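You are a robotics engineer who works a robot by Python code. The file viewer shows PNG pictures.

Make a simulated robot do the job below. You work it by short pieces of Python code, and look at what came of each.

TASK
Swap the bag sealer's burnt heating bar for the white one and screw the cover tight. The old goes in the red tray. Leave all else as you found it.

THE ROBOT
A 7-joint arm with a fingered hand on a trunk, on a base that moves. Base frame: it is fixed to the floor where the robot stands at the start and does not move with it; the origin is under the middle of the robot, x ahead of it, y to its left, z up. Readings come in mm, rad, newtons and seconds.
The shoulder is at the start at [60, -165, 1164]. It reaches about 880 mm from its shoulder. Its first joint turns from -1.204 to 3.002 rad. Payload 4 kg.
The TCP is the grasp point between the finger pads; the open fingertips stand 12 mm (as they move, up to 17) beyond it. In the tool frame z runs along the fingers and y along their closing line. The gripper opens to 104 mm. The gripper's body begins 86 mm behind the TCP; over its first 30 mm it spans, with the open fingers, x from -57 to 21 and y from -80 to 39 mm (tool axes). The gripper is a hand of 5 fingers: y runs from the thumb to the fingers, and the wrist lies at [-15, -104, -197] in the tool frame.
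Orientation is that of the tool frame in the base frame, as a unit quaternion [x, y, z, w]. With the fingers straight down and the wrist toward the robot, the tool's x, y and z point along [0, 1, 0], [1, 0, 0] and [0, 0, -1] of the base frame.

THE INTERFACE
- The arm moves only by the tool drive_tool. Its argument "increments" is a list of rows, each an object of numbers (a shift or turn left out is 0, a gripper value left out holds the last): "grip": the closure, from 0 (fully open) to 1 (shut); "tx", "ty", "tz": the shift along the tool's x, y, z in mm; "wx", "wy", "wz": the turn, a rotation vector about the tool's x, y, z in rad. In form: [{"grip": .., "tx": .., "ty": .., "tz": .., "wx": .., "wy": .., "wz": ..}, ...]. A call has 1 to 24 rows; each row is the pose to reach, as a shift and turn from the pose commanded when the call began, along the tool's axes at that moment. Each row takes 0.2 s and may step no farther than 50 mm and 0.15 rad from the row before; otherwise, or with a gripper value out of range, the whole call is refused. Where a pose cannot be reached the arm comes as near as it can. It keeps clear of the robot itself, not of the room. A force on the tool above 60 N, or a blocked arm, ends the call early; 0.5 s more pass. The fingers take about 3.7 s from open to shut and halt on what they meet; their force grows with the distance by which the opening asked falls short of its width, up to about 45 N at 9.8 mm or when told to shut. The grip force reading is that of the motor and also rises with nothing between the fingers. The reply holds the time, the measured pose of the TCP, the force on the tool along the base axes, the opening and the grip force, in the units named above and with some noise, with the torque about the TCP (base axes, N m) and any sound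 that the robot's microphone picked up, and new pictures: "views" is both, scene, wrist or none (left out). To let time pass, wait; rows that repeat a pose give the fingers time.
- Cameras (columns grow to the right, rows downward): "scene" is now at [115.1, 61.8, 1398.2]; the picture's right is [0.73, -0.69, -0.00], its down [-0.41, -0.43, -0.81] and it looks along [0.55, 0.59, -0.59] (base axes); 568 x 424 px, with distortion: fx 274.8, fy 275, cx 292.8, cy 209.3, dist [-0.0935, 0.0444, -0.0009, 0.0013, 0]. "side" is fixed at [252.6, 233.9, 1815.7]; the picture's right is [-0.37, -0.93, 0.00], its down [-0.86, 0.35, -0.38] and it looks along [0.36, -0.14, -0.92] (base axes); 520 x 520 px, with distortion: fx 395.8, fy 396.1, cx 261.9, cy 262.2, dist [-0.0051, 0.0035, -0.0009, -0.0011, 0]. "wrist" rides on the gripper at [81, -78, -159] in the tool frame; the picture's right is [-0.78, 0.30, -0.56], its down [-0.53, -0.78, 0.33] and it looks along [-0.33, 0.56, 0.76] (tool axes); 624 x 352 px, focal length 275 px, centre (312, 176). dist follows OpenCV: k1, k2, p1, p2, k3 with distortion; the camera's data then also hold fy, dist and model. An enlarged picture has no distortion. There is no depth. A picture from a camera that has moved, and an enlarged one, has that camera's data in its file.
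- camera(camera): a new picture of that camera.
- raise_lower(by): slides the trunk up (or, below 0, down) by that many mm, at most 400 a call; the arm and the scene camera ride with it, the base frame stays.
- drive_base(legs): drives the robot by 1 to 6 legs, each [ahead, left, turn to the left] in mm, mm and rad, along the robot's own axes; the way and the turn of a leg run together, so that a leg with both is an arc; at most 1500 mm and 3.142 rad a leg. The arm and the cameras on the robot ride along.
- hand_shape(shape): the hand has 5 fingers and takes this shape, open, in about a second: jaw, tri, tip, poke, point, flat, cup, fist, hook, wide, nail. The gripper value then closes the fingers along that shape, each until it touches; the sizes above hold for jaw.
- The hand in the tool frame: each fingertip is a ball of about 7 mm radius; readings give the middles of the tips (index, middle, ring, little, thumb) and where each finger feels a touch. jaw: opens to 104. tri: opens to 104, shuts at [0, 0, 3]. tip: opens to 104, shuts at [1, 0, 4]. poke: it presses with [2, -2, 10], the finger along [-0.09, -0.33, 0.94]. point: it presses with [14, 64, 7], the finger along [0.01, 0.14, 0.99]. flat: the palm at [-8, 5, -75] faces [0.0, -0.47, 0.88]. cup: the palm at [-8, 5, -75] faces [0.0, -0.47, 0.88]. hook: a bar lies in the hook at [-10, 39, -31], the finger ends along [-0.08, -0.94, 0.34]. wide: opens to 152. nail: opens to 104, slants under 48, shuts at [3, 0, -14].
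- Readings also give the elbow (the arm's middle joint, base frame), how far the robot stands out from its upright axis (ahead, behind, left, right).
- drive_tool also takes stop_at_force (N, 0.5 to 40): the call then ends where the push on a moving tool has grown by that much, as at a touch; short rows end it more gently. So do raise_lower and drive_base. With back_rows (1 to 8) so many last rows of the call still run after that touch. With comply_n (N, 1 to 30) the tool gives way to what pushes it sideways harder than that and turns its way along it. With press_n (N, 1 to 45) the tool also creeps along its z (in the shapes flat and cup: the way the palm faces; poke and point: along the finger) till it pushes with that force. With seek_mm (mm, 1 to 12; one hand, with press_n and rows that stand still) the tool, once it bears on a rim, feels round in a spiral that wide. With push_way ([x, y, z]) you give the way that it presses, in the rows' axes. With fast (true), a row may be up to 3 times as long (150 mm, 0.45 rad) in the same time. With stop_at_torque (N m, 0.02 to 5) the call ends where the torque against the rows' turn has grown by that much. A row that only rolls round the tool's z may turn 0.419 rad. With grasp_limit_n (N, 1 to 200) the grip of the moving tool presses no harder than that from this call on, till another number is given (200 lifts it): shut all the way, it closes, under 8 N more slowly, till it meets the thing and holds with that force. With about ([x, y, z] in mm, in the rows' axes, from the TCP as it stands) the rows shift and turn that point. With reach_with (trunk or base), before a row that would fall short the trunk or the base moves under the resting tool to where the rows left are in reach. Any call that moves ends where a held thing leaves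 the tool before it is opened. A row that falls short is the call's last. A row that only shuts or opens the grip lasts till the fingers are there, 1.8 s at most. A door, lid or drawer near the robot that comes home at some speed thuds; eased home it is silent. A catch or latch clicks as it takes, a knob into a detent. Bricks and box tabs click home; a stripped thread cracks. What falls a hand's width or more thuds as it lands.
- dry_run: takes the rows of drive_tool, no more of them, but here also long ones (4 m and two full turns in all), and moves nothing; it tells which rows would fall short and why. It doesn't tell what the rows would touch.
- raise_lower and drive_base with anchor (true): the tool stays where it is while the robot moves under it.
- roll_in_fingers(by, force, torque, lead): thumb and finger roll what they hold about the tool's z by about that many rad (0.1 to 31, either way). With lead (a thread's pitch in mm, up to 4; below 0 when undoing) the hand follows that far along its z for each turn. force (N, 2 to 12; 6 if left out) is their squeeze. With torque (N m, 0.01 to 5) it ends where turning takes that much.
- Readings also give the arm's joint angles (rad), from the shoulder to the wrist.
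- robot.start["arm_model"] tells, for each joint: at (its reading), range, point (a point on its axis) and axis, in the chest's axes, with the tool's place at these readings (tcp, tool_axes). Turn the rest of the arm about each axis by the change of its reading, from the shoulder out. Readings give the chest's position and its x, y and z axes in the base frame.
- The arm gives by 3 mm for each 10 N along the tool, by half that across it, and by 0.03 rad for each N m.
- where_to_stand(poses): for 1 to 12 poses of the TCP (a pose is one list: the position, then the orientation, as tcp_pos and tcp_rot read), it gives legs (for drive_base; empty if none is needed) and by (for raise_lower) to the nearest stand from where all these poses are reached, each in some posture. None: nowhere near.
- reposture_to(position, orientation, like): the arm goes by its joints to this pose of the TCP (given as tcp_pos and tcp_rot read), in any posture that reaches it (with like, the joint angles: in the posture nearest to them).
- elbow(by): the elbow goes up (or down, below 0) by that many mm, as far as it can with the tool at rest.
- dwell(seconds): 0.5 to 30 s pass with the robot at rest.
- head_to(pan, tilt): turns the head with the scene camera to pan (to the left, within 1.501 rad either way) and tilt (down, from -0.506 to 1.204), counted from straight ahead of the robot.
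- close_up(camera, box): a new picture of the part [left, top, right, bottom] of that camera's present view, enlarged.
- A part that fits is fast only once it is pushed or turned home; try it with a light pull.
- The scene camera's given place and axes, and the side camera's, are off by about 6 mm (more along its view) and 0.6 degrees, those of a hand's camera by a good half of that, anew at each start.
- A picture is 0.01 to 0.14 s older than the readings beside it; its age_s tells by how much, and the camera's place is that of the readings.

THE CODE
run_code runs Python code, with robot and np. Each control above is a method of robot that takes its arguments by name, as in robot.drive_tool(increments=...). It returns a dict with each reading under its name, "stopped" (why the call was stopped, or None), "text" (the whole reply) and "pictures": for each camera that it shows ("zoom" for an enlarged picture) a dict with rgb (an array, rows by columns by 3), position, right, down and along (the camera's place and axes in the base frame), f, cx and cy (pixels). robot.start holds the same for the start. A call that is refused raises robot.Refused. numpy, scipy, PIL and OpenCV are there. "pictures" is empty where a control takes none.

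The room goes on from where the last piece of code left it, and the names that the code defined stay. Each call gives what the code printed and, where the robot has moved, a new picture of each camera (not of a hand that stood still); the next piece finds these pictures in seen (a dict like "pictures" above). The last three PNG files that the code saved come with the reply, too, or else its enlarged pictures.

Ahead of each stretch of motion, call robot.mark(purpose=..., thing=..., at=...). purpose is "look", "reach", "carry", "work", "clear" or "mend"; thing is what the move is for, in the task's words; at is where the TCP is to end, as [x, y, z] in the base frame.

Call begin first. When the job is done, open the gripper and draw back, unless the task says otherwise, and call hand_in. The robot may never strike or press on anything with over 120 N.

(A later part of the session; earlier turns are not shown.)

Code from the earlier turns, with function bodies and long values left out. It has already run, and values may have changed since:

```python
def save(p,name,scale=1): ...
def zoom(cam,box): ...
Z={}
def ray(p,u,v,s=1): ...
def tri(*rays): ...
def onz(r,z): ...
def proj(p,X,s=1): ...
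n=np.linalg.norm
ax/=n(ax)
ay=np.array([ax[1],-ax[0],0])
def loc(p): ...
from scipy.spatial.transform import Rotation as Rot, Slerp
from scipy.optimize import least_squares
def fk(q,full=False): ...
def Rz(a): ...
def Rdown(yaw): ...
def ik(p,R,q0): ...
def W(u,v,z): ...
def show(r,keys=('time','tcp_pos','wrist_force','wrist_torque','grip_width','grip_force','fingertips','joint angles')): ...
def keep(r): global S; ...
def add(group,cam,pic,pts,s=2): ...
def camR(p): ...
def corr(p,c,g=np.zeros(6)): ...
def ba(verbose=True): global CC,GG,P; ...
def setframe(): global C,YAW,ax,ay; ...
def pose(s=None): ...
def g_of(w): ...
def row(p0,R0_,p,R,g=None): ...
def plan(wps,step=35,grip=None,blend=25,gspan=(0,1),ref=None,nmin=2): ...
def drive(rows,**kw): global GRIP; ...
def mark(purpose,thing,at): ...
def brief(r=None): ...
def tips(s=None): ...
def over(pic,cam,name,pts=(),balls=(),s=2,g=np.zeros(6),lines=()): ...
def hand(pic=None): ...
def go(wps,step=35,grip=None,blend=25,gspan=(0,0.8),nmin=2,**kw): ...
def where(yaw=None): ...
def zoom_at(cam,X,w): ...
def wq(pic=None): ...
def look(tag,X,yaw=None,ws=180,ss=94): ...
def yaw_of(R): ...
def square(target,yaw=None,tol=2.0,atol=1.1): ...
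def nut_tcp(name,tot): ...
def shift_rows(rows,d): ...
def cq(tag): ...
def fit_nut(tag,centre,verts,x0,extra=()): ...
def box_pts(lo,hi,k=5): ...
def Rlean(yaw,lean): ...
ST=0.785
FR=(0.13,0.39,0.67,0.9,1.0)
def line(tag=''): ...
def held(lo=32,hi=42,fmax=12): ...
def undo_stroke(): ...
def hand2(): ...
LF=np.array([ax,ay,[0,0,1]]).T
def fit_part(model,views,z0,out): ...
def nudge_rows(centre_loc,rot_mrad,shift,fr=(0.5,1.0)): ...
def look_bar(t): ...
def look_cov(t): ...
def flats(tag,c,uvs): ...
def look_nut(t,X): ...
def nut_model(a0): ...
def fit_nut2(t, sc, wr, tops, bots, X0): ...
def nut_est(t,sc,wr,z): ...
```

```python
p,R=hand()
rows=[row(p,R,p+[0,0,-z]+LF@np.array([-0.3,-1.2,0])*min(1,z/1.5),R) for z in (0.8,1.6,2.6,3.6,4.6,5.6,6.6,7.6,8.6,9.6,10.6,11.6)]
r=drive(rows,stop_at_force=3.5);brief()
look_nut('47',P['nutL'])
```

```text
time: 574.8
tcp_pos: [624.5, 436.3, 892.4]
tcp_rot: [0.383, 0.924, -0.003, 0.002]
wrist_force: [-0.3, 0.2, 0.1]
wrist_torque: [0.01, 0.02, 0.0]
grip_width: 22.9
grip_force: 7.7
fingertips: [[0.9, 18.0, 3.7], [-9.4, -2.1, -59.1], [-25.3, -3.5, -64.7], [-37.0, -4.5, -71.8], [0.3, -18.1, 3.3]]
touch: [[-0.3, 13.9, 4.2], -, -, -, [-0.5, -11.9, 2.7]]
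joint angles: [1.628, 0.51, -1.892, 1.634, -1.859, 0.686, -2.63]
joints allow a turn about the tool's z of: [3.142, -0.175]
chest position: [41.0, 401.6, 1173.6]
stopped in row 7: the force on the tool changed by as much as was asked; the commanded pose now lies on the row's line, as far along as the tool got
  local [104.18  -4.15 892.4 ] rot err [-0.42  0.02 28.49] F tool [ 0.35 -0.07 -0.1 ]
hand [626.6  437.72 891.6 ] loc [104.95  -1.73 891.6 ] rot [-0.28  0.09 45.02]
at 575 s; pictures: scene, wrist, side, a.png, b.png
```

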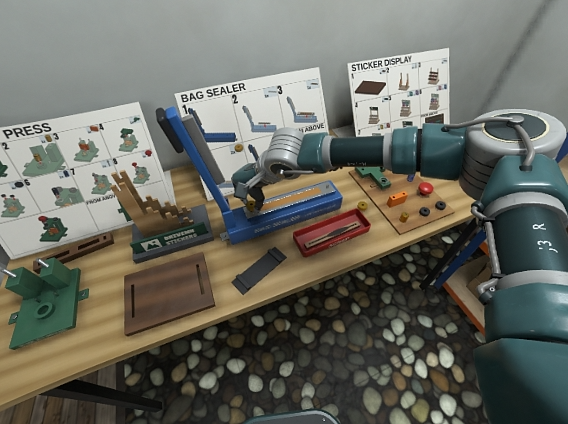

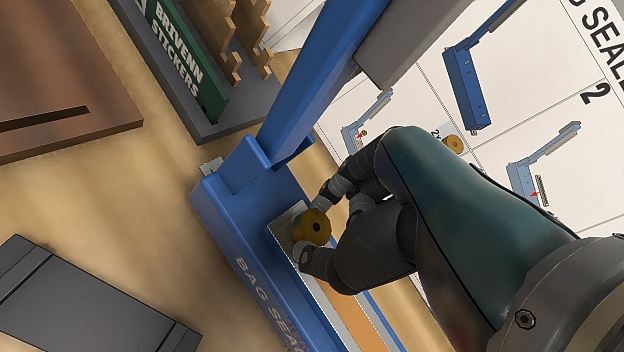

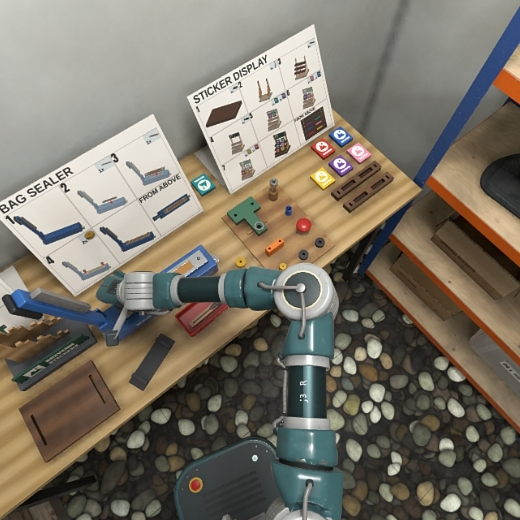

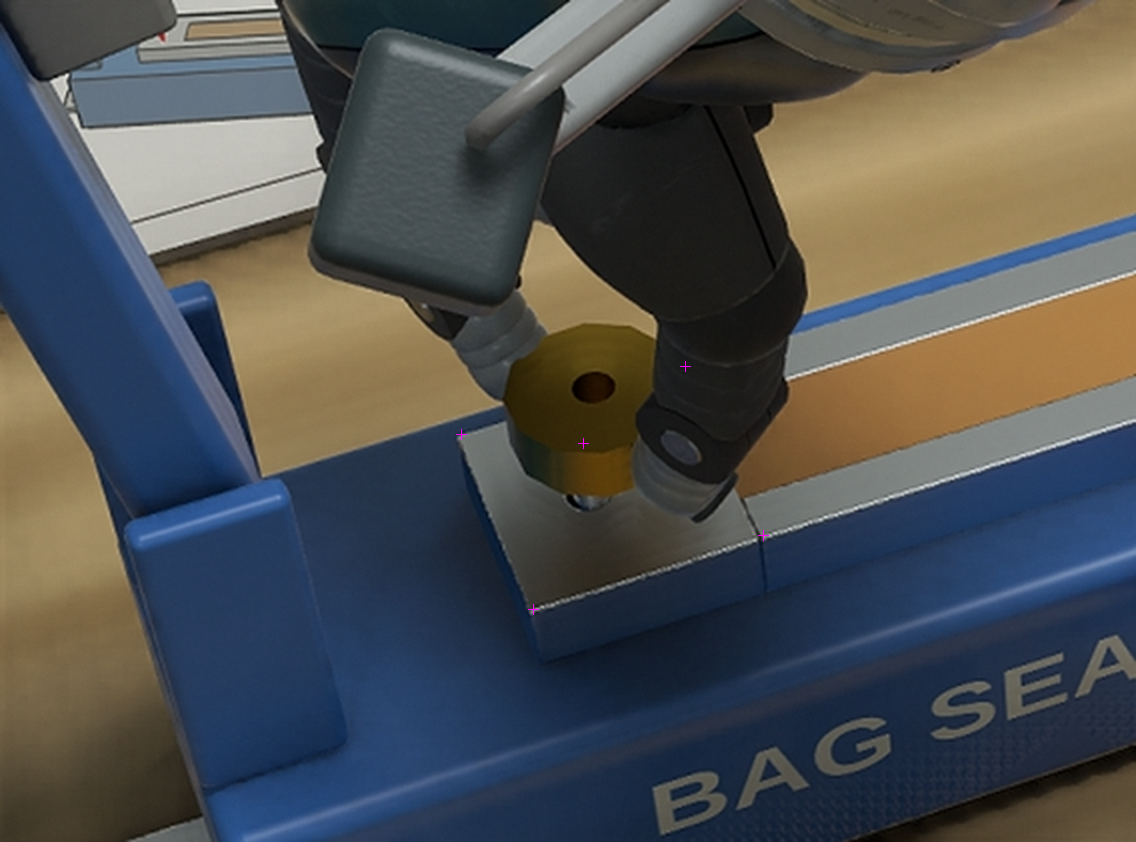

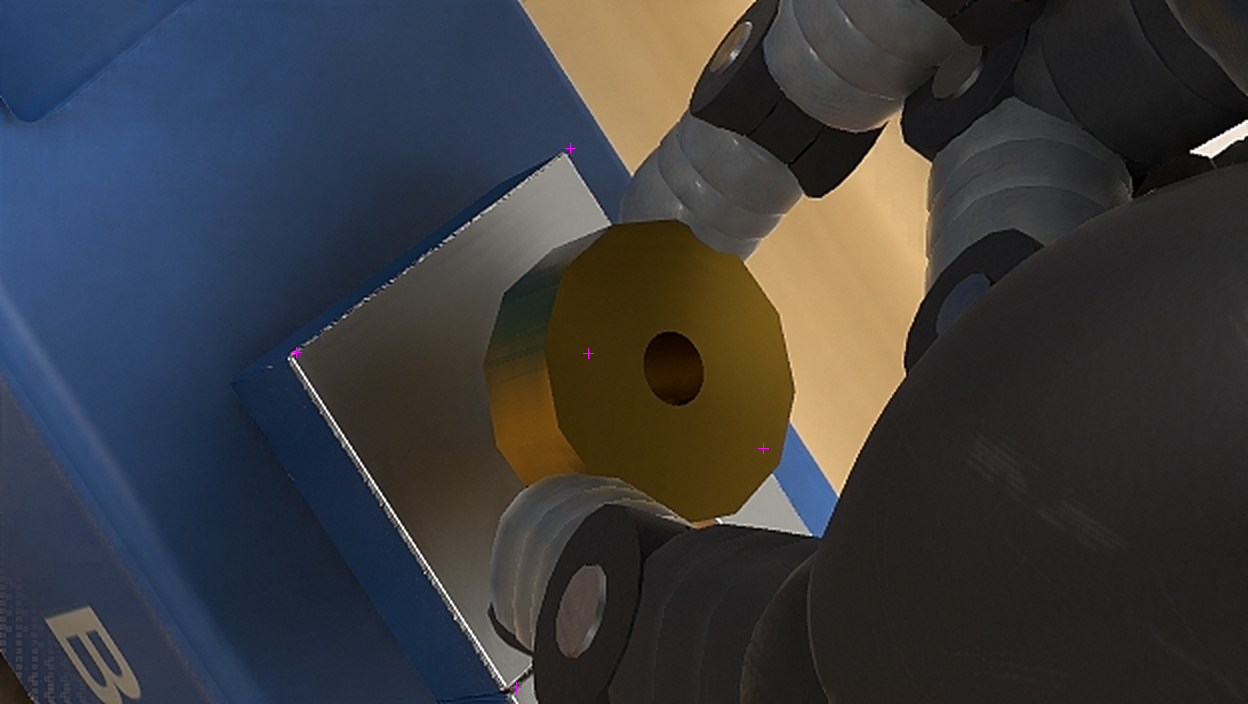

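```python
for z in (890.8,891.8):print(nut_est('47',{'c':(593,387),'ncovBL':(456,436),'ncovFL':(529,612),'nseamLF':(760,538)},{'c':(674,368),'ncovBL':(565,150),'ncovFL':(290,356),'nseamLF':(508,691)},z))
```

```text
[array([105.01,   0.01, 890.8 ]), array([104.85,  -0.54, 890.8 ])]
[array([105.18,  -0.89, 891.8 ]), array([105.09,  -1.25, 891.8 ])]
at 575 s; pictures: none, as the robot has not moved
```

```python
p,R=hand()
mark('work','left cover nut',[*P['studL'][:2],879])
rows=[row(p,R,p+LF@np.array([3.3,0.6,0])*a,R) for a in (0.2,0.4,0.6,0.8,0.9,1,1,1)]
r=drive(rows,press_n=2);brief()
look_nut('48',P['nutL'])
```

```text
time: 576.7
tcp_pos: [624.0, 441.6, 891.6]
tcp_rot: [0.383, 0.924, -0.003, 0.002]
wrist_force: [0.9, 0.2, 0.7]
mean force: [0.49, 0.16, 0.68]
wrist_torque: [0.04, 0.01, 0.01]
grip_width: 22.9
grip_force: 8.2
fingertips: [[0.9, 18.0, 3.7], [-9.4, -2.1, -59.1], [-25.3, -3.5, -64.7], [-37.0, -4.5, -71.8], [0.3, -18.1, 3.3]]
touch: [[0.1, 14.2, 3.0], -, -, -, [0.2, -12.0, 3.7]]
joint angles: [1.625, 0.503, -1.892, 1.632, -1.866, 0.686, -2.621]
joints allow a turn about the tool's z of: [3.142, -0.175]
chest position: [41.2, 401.6, 1173.7]
  local [109.4   -3.12 891.6 ] rot err [-0.42  0.02 28.49] F tool [-0.5   0.78 -0.7 ]
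hand [624.13 441.51 891.15] loc [109.28  -3.03 891.15] rot [-0.32  0.14 45.04]
at 577 s; pictures: scene, wrist, side, a.png, b.png
```

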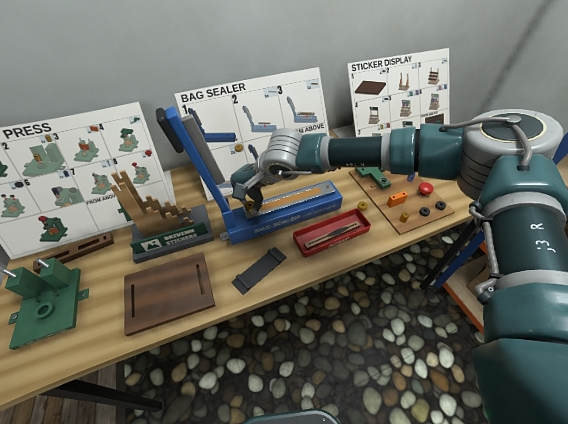

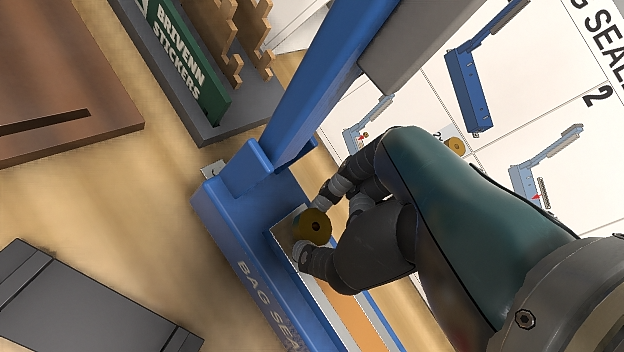

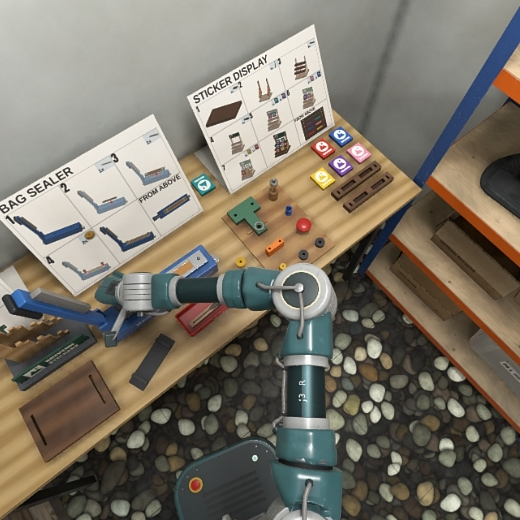

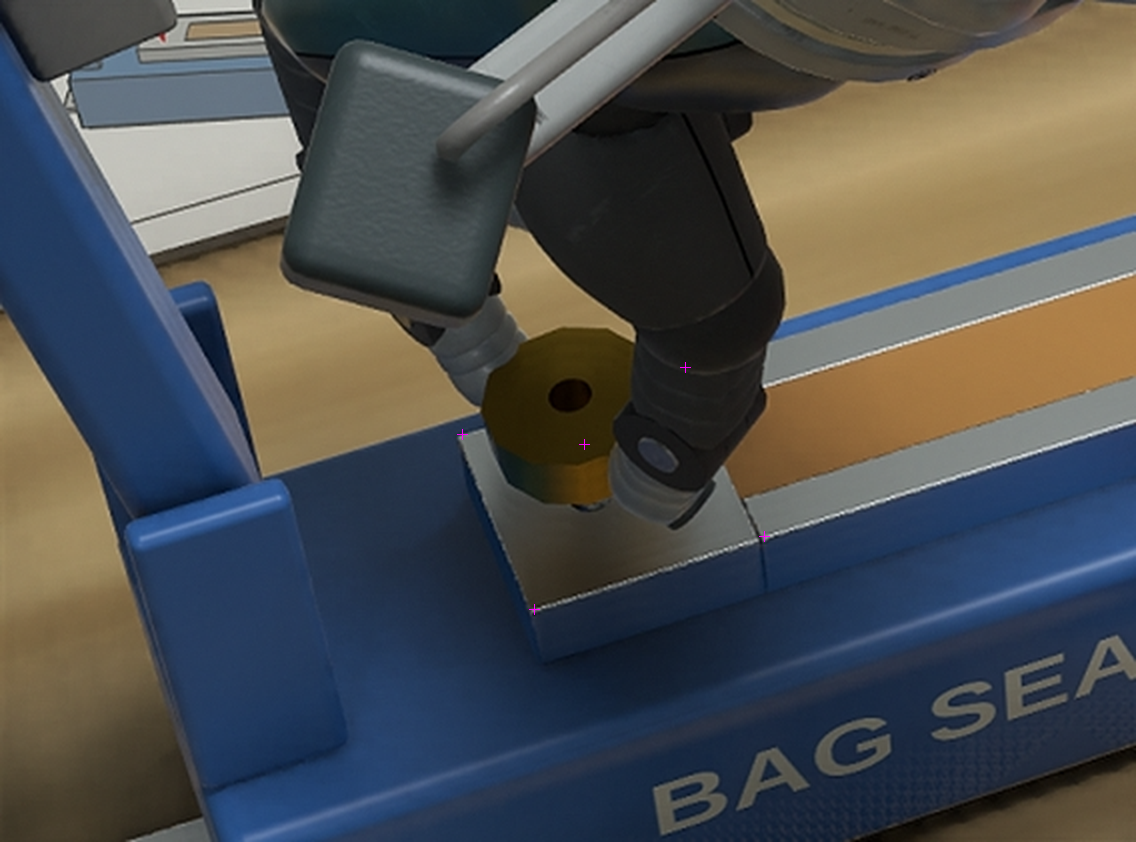

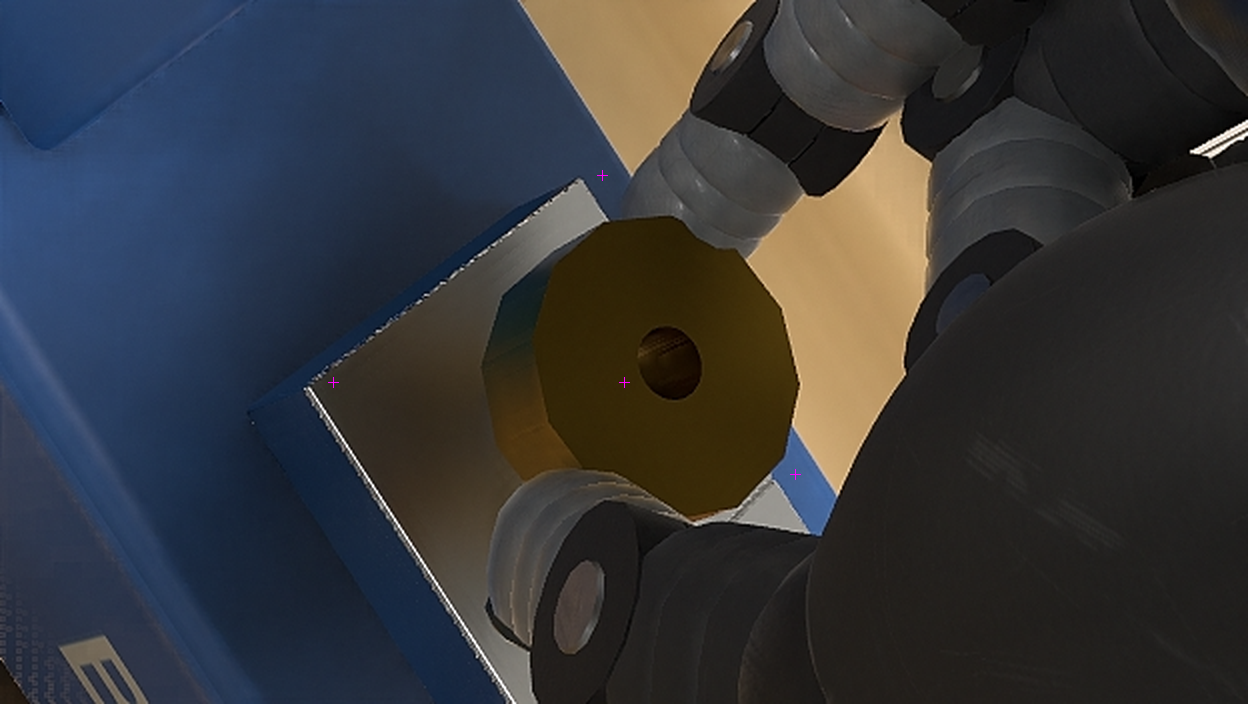

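```python
for z in (890.5,891.5):print(nut_est('48',{'c':(570,395),'ncovBL':(456,436),'ncovFL':(530,612),'nseamLF':(760,538)},{'c':(670,362),'ncovBL':(581,177),'ncovFL':(305,387)},z))
def inhand(tag,c,tops,bots):
    q=wq(Z[tag])
    def pts(x):
        R=Rot.from_rotvec([x[3],x[4],0]).as_matrix();a=x[5]+np.radians(30*np.arange(12))
        ring=np.c_[x[6]*np.cos(a),x[6]*np.sin(a),np.zeros(12)]
        return x[:3]+ring@R.T,x[:3]+(ring+[0,0,x[7]])@R.T,x[:3]+R@[0,0,x[7]]
    def f(x):
        T,B,_=pts(x);res=list(proj(q,x[:3],2)-c)
        for Xs,uvs in((T,tops),(B,bots)):
            pr=np.array([proj(q,X,2) for X in Xs])
            for uv in uvs: d=pr-uv;res+=list(d[np.argmin(n(d,axis=1))])
        return np.r_[res,(x[2]+0.3)/0.3,(x[7]-11.7)/0.5]
    s=min((least_squares(f,[*onz(ray(q,*c,2),-0.3),0,0,a,14.1,12]) for a in (0,0.17,0.35)),key=lambda s:s.cost);x=s.x
    print('top',x[:3],'tilt deg',np.degrees(x[3:5]),'phase',np.degrees(x[5])%30,'r,h',x[6:],'bottom',pts(x)[2],'rms',np.sqrt(np.mean(s.fun**2)));return x
inhand('w45',(670,356),[(608,214),(676,210),(738,251),(778,308),(792,383),(778,454),(737,501),(554,410),(541,333),(559,260)],[(497,286),(481,357),(494,432)])
inhand('w48',(670,362),[(605,222),(672,216),(738,252),(782,309),(799,385),(784,460),(740,508),(551,420),(535,343),(555,268)],[(500,297),(482,367),(497,444)]);
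```

```text
[array([108.82,   0.09, 890.5 ]), array([108.83,  -0.13, 890.5 ])]
[array([108.98,  -0.81, 891.5 ]), array([109.06,  -0.84, 891.5 ])]
top [ 0.53  0.46 -0.28] tilt deg [ 0.8  -0.97] phase 11.839732265079784 r,h [13.91 10.81] bottom [ 0.35  0.31 10.53] rms 2.195480908721715
top [ 0.32 -0.08 -0.27] tilt deg [ 0.14 -3.88] phase 11.07360490868924 r,h [14.02 10.56] bottom [-0.4  -0.1  10.26] rms 1.5198863660814845
at 577 s; pictures: none, as the robot has not moved
```

```python
r=drive([{'tz':0}]*6,press_n=4);brief()
look_nut('49',P['nutL'])
```

```text
time: 578.2
tcp_pos: [625.8, 439.4, 886.0]
tcp_rot: [0.384, 0.923, -0.003, 0.003]
wrist_force: [1.6, -0.7, 3.9]
mean force: [1.27, -0.3, 0.6]
wrist_torque: [0.04, 0.01, 0.02]
grip_width: 22.9
grip_force: 7.9
fingertips: [[0.1, 19.1, 3.6], [-9.4, -2.1, -59.1], [-25.3, -3.5, -64.7], [-37.0, -4.5, -71.8], [-0.7, -17.0, 2.9]]
touch: [[0.2, 14.6, 3.5], -, -, -, [-0.7, -12.0, 2.5]]
joint angles: [1.613, 0.499, -1.895, 1.625, -1.881, 0.677, -2.615]
joints allow a turn about the tool's z of: [3.142, -0.175]
chest position: [41.2, 401.4, 1173.8]
  local [106.78  -2.02 886.  ] rot err [-0.49 -0.07 28.34] F tool [-1.65  0.63 -3.89]
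hand [627.05 441.16 885.06] loc [108.12  -0.33 885.06] rot [-0.4  -0.   44.98]
at 578 s; pictures: scene, wrist, side, a.png, b.png
```

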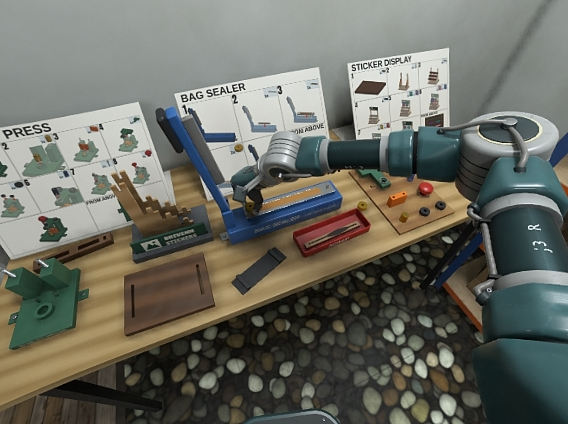

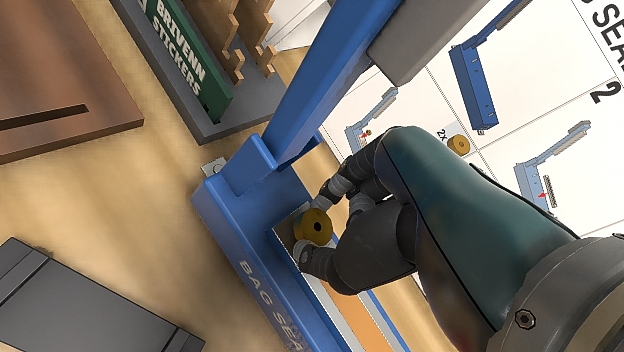

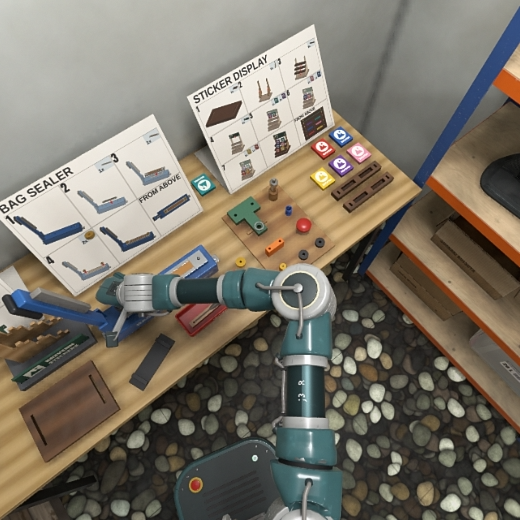

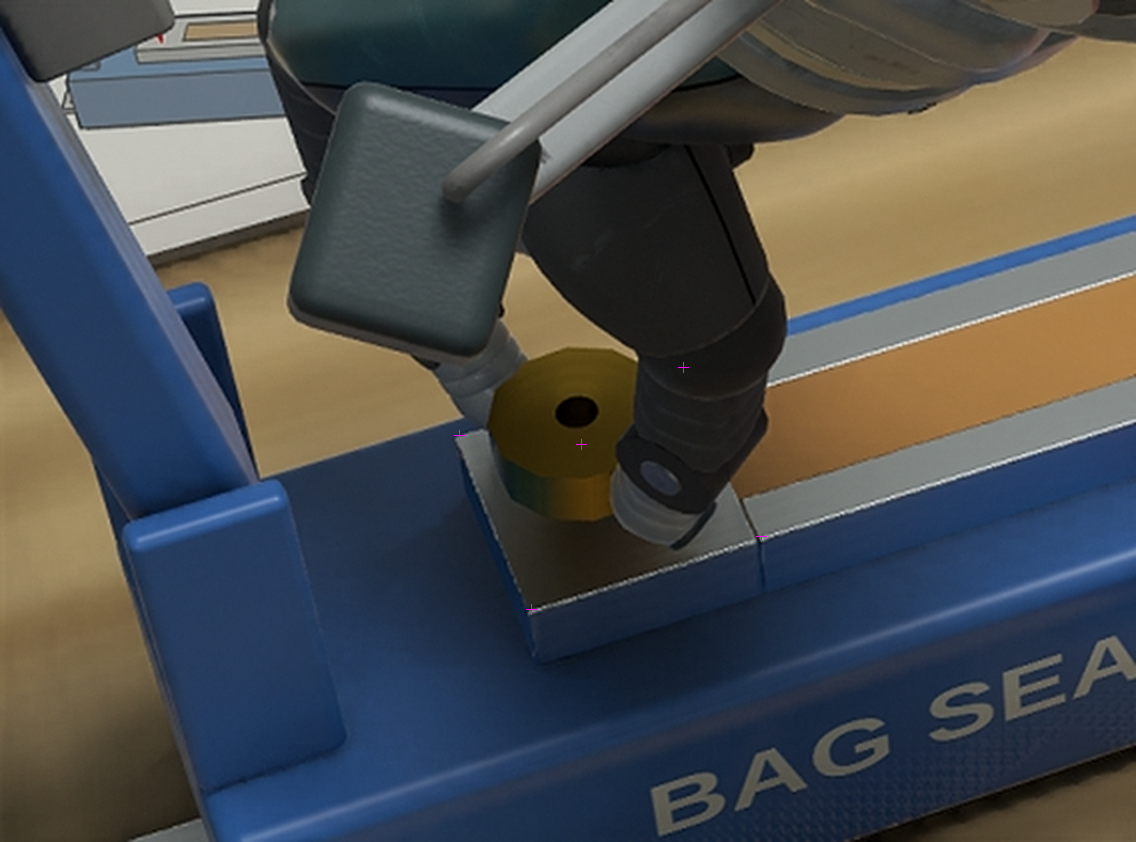

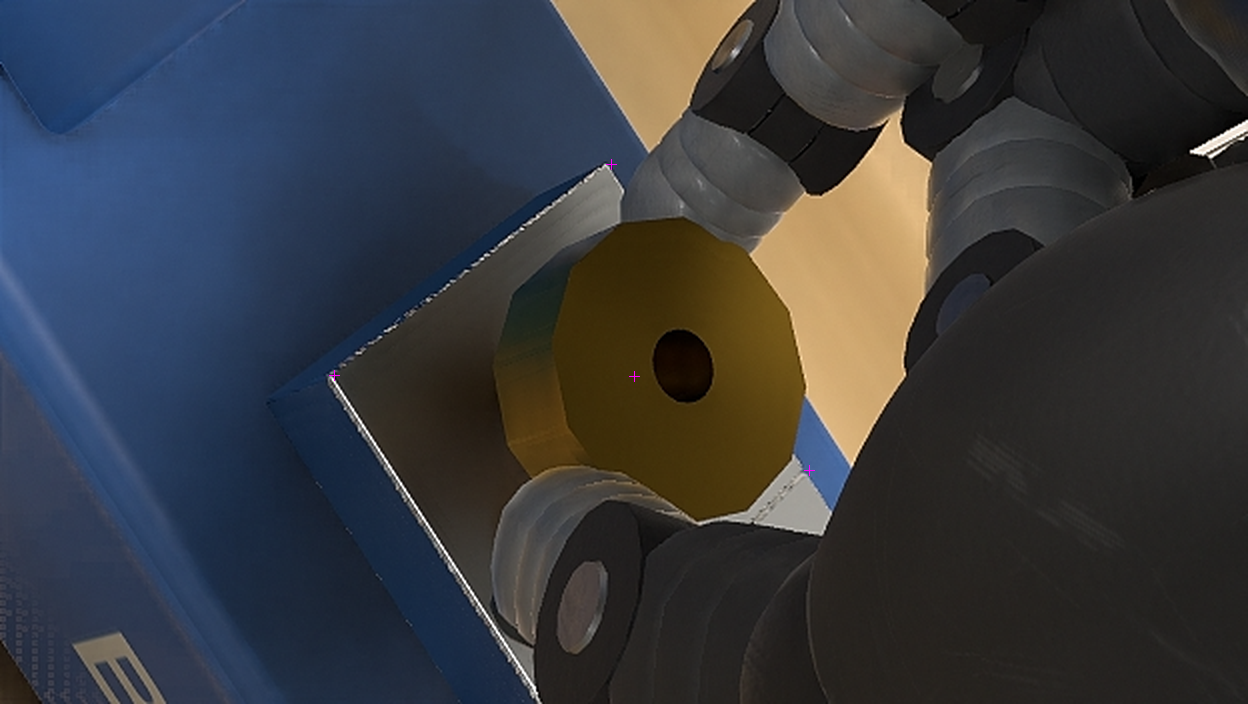

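```python
def nut_z(tag,c,refs,name):
    q=cq(tag);e=np.mean([np.array(uv)-proj(q,P[k],2) for k,uv in refs.items()],axis=0)
    s=least_squares(lambda z:proj(q,[*P[name][:2],z[0]],2)+e-np.array(c),[884.]);return s.x[0],s.fun
print(nut_z('s49',(577,412),{'ncovBL':(455,436),'ncovFL':(528,612),'nseamLF':(759,538)},'studL'),nut_z('w49',(683,366),{'ncovBL':(606,163),'ncovFL':(328,376)},'studL'))
def regrip(dz=0.0,dx=0.0,dy=0.0):
    drive([{'grip':g_of(36)}]+[{'wz':-ST*a,'tz':dz*a,'tx':dx*a,'ty':dy*a} for a in FR]+[{'wz':-ST,'tz':dz,'tx':dx,'ty':dy},{'wz':-ST,'tz':dz,'tx':dx,'ty':dy,'grip':1.0}],grasp_limit_n=8)
    return held()
nst=0
for i in range(4):
    if i:
        zc=hand2()[0][2]
        ok=regrip(dz=0.5 if i==1 else -0.9);line('grip')
        if not ok:break
    drive([{'wz':ST*a} for a in FR],press_n=3);line('turn');nst+=1
    if not held():break
else:
    regrip(dz=-0.9);line('grip')
look_nut('50',P['nutL'])
```

```text
(np.float64(886.3337978347491), array([-1.07,  0.18])) (np.float64(886.6564298723476), array([-0.68, -2.03]))
turn t 579.7 [625.8 439.9 886. ] yaw 0.2 Ft [ 1.28  4.02 -2.79] Tz 0.01 w 23.3 gf 7.8 [0.1, 19.1, 3.6] [0.0, -17.7, 1.7] touch [[0.0, 15.1, 3.8], [0.5, -11.4, 2.2]]  
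grip t 584.1 [625.6 440.2 882.6] yaw 44.8 Ft [-0.26  0.54 -0.17] Tz 0.02 w 22.9 gf 8.2 [0.1, 19.1, 3.6] [0.0, -17.7, 1.7] touch [[-0.5, 13.0, 4.6], [0.3, -11.9, 1.9]]  
turn t 585.7 [624.8 440.4 881.6] yaw -0.1 Ft [ 1.    2.52 -3.28] Tz 0.05 w 22.3 gf 8.3 [0.1, 19.1, 3.6] [0.0, -17.6, 3.0] touch [[0.2, 14.3, 3.7], [0.3, -12.2, 2.5]]  
grip t 590.8 [625.8 440.5 882.9] yaw 44.8 Ft [ 0.04  1.18 -0.22] Tz 0.01 w 18.7 gf 7.9 [0.1, 18.1, 4.8] [-0.2, -17.9, 3.0] touch [[0.5, 13.5, 4.9], [0.0, -12.9, 2.9]]  
turn t 592.3 [627.  441.6 880.9] yaw 0.1 Ft [ 3.09  2.52 -2.29] Tz 0.02 w 18.5 gf 8.7 [0.1, 18.1, 4.8] [-0.2, -17.9, 3.0] touch [[-0.3, 13.8, 4.3], [0.4, -13.2, 3.1]]  
grip t 596.7 [626.1 440.8 879.8] yaw 44.7 Ft [-0.18 -0.18 -0.17] Tz 0.01 w 26.0 gf 3.9 [-0.1, 18.7, 3.2] [0.0, -19.2, 2.9] touch [[1.4, 15.0, 4.9], [0.1, -12.7, 3.3]]  
turn t 598.2 [626.3 441.2 879.9] yaw -0.3 Ft [ 0.4   0.61 -3.5 ] Tz 0.04 w 22.8 gf 7.5 [1.3, 18.3, 4.0] [-0.8, -17.4, 3.2] touch [[0.8, 14.3, 5.6], [0.9, -15.2, 4.6]]  
grip t 602.2 [626.6 440.8 879.4] yaw 44.8 Ft [-0.42  1.01 -0.49] Tz 0.0 w 28.8 gf 8.0 [-0.4, 21.9, 4.3] [0.5, -20.4, 2.1] touch [[2.6, 23.9, 12.1], [0.3, -15.0, 3.0]]  
hand [628.06 441.22 879.81] loc [107.89   0.66 879.81] rot [-0.12 -0.04 44.95]
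at 602 s; pictures: scene, wrist, side, a.png, b.png
```

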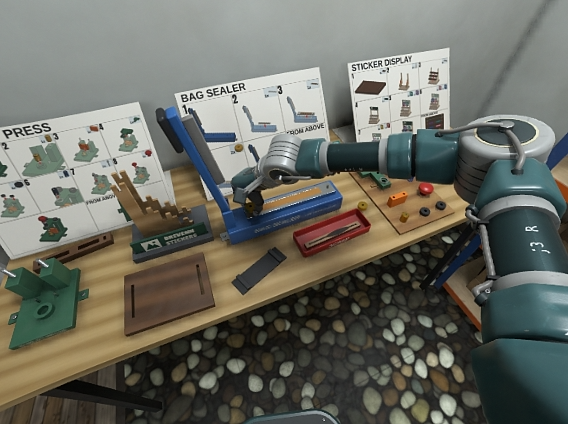

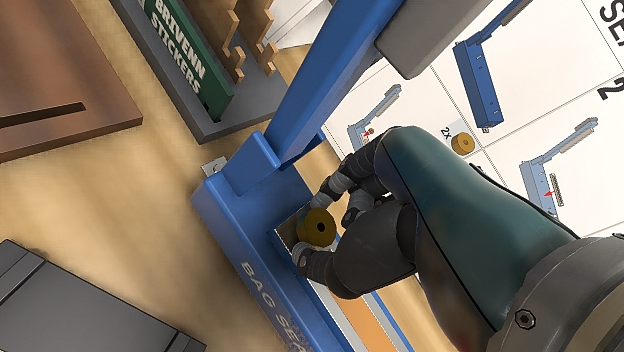

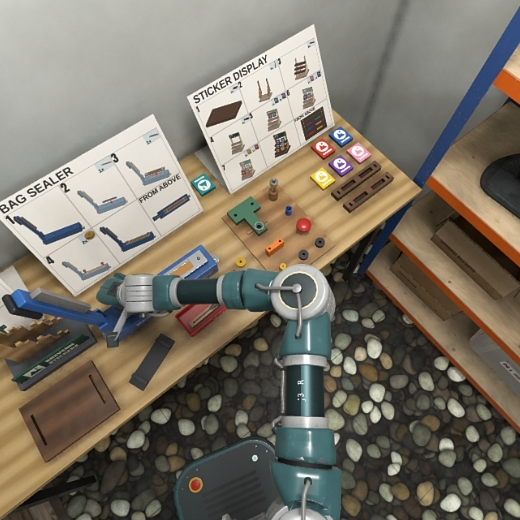

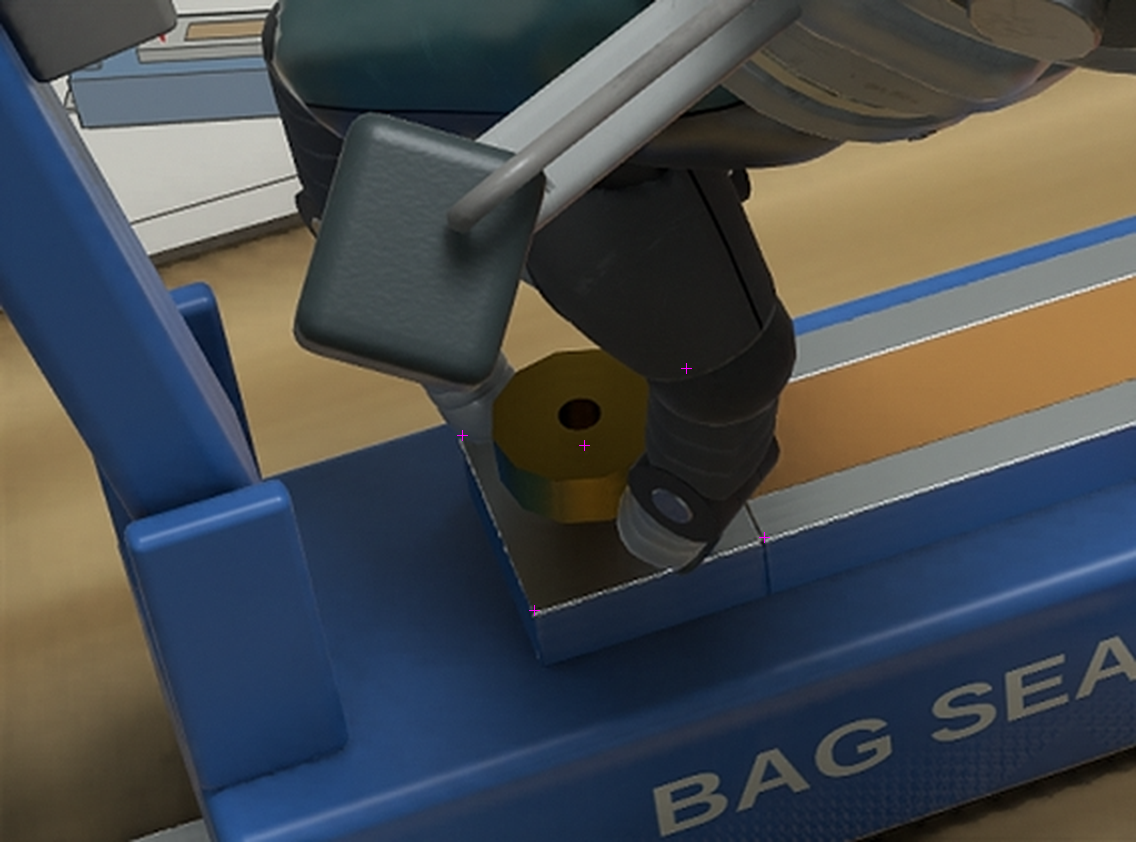

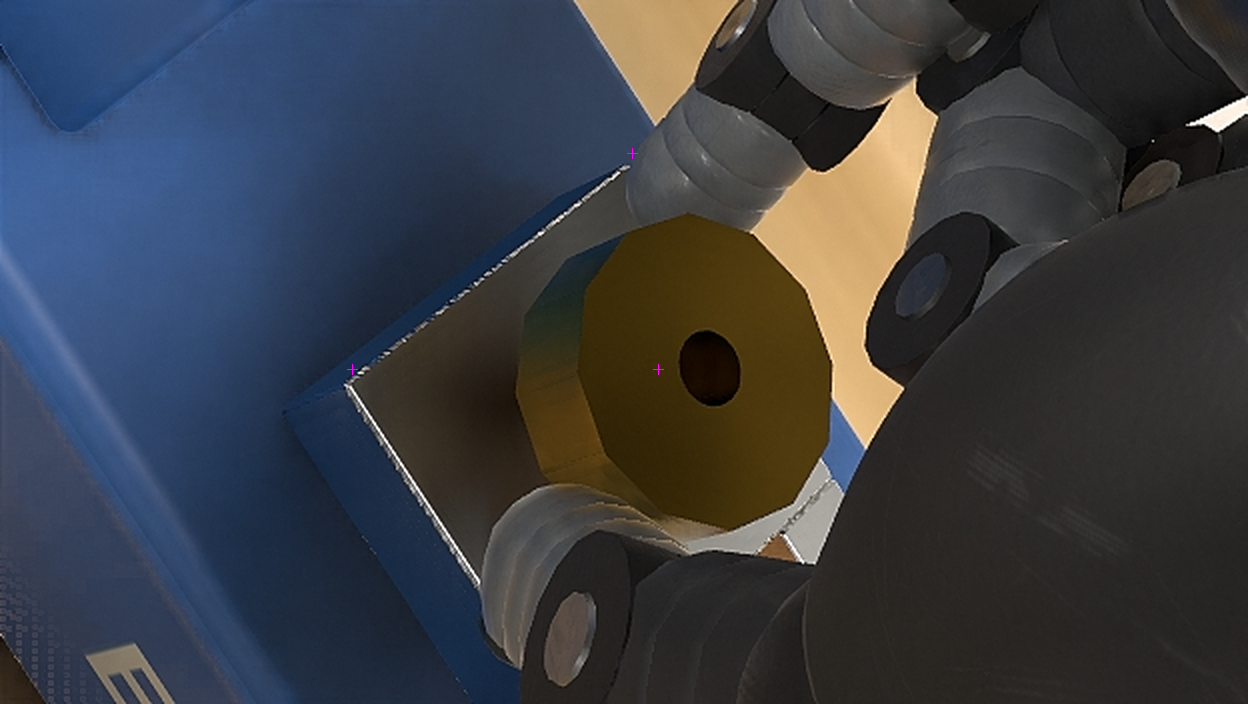

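```python
P['brk']=onz(ray(cq('s49'),343,742,2),855)
print(nut_z('s50',(579,414),{'brk':(345,745)},'studL'),nut_z('s49',(577,412),{'brk':(343,742)},'studL'))
drive([{'grip':g_of(36)},{'tz':-2.2},{'tz':-4.3},{'tz':-4.3,'grip':1.0}],grasp_limit_n=8);line('grip')
for i in range(8):
    if i:
        ok=regrip(dz=-0.5)
        if not ok:line('!!');break
    drive([{'wz':ST*a,'tz':0.5*min(1,2*a)+0.125*a} for a in FR]);line('turn');nst+=1
    if not held():break
else:
    regrip(dz=-0.5);line('grip')
print(nst)
look_nut('51',P['nutL'])
```

```text
(np.float64(886.5727756582544), array([-0.65,  0.11])) (np.float64(886.3784255742964), array([-0.77,  0.13]))
grip t 605.0 [624.8 442.6 882.9] yaw 44.8 Ft [ 0.43  2.26 -0.7 ] Tz 0.02 w 20.8 gf 8.3 [-0.3, 16.9, 3.5] [0.3, -18.8, 2.9] touch [[-0.3, 11.9, 4.2], [0.8, -14.0, 3.4]]  
turn t 606.4 [627.1 441.9 882.5] yaw -0.2 Ft [2.31 2.39 0.31] Tz 0.04 w 20.1 gf 8.0 [-0.3, 16.9, 3.5] [0.5, -19.4, 3.2] touch [[-0.4, 13.2, 4.1], [0.6, -13.3, 2.8]]  
turn t 612.6 [625.7 442.2 882.8] yaw -0.1 Ft [ 3.2   0.39 -0.62] Tz 0.05 w 21.6 gf 8.3 [-0.2, 18.4, 4.7] [-0.3, -18.9, 3.5] touch [[-1.4, 13.9, 3.8], [0.8, -11.7, 2.4]]  
turn t 618.2 [626.3 439.9 882.1] yaw 0.0 Ft [ 0.9  3.3 -0.6] Tz 0.04 w 20.5 gf 8.1 [1.2, 17.5, 3.3] [0.4, -18.2, 3.1] touch [[-0.1, 14.1, 4.1], [1.0, -12.5, 3.1]]  
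turn t 623.5 [626.3 442.7 883.2] yaw -0.2 Ft [-0.09  3.4   0.01] Tz 0.06 w 23.1 gf 8.2 [0.2, 18.4, 3.6] [-0.1, -17.5, 2.1] touch [[-1.5, 13.6, 3.8], [0.5, -12.9, 1.5]]  
turn t 629.0 [626.  440.7 883.8] yaw -0.2 Ft [1.51 3.69 0.72] Tz 0.03 w 20.7 gf 8.0 [-0.6, 18.0, 4.0] [0.8, -17.9, 1.8] touch [[0.7, 12.4, 3.9], [0.9, -12.9, 1.2]]  
turn t 634.8 [626.8 441.6 882.9] yaw -0.3 Ft [ 3.22  2.19 -1.58] Tz 0.07 w 23.0 gf 8.2 [0.3, 18.1, 3.6] [2.1, -18.2, 3.2] touch [[-0.9, 14.0, 4.0], [2.4, -12.6, 2.6]]  
turn t 640.2 [626.3 440.5 883.5] yaw -0.2 Ft [ 2.71  4.29 -0.48] Tz 0.05 w 17.7 gf 8.0 [-0.5, 18.4, 4.7] [-0.5, -18.1, 3.1] touch [[-0.2, 12.7, 5.4], [1.5, -13.4, 3.0]]  
turn t 646.1 [624.8 439.9 883.3] yaw -0.3 Ft [-0.99  1.81 -0.3 ] Tz 0.0 w 22.1 gf 7.9 [0.0, 17.7, 3.7] [-0.5, -18.8, 2.8] touch [[0.0, 13.1, 4.4], [0.0, -13.3, 2.1]]  
grip t 650.1 [625.3 441.3 882. ] yaw 44.7 Ft [-0.03  0.73 -0.26] Tz 0.0 w 18.7 gf 8.0 [0.2, 16.9, 4.2] [0.7, -18.8, 2.1] touch [[-0.1, 12.6, 3.9], [0.6, -13.4, 2.8]]  
12
hand [626.67 442.01 883.68] loc [109.04  -0.45 883.68] rot [-0.23  0.36 44.78]
at 650 s; pictures: scene, wrist, side, a.png, b.png
```

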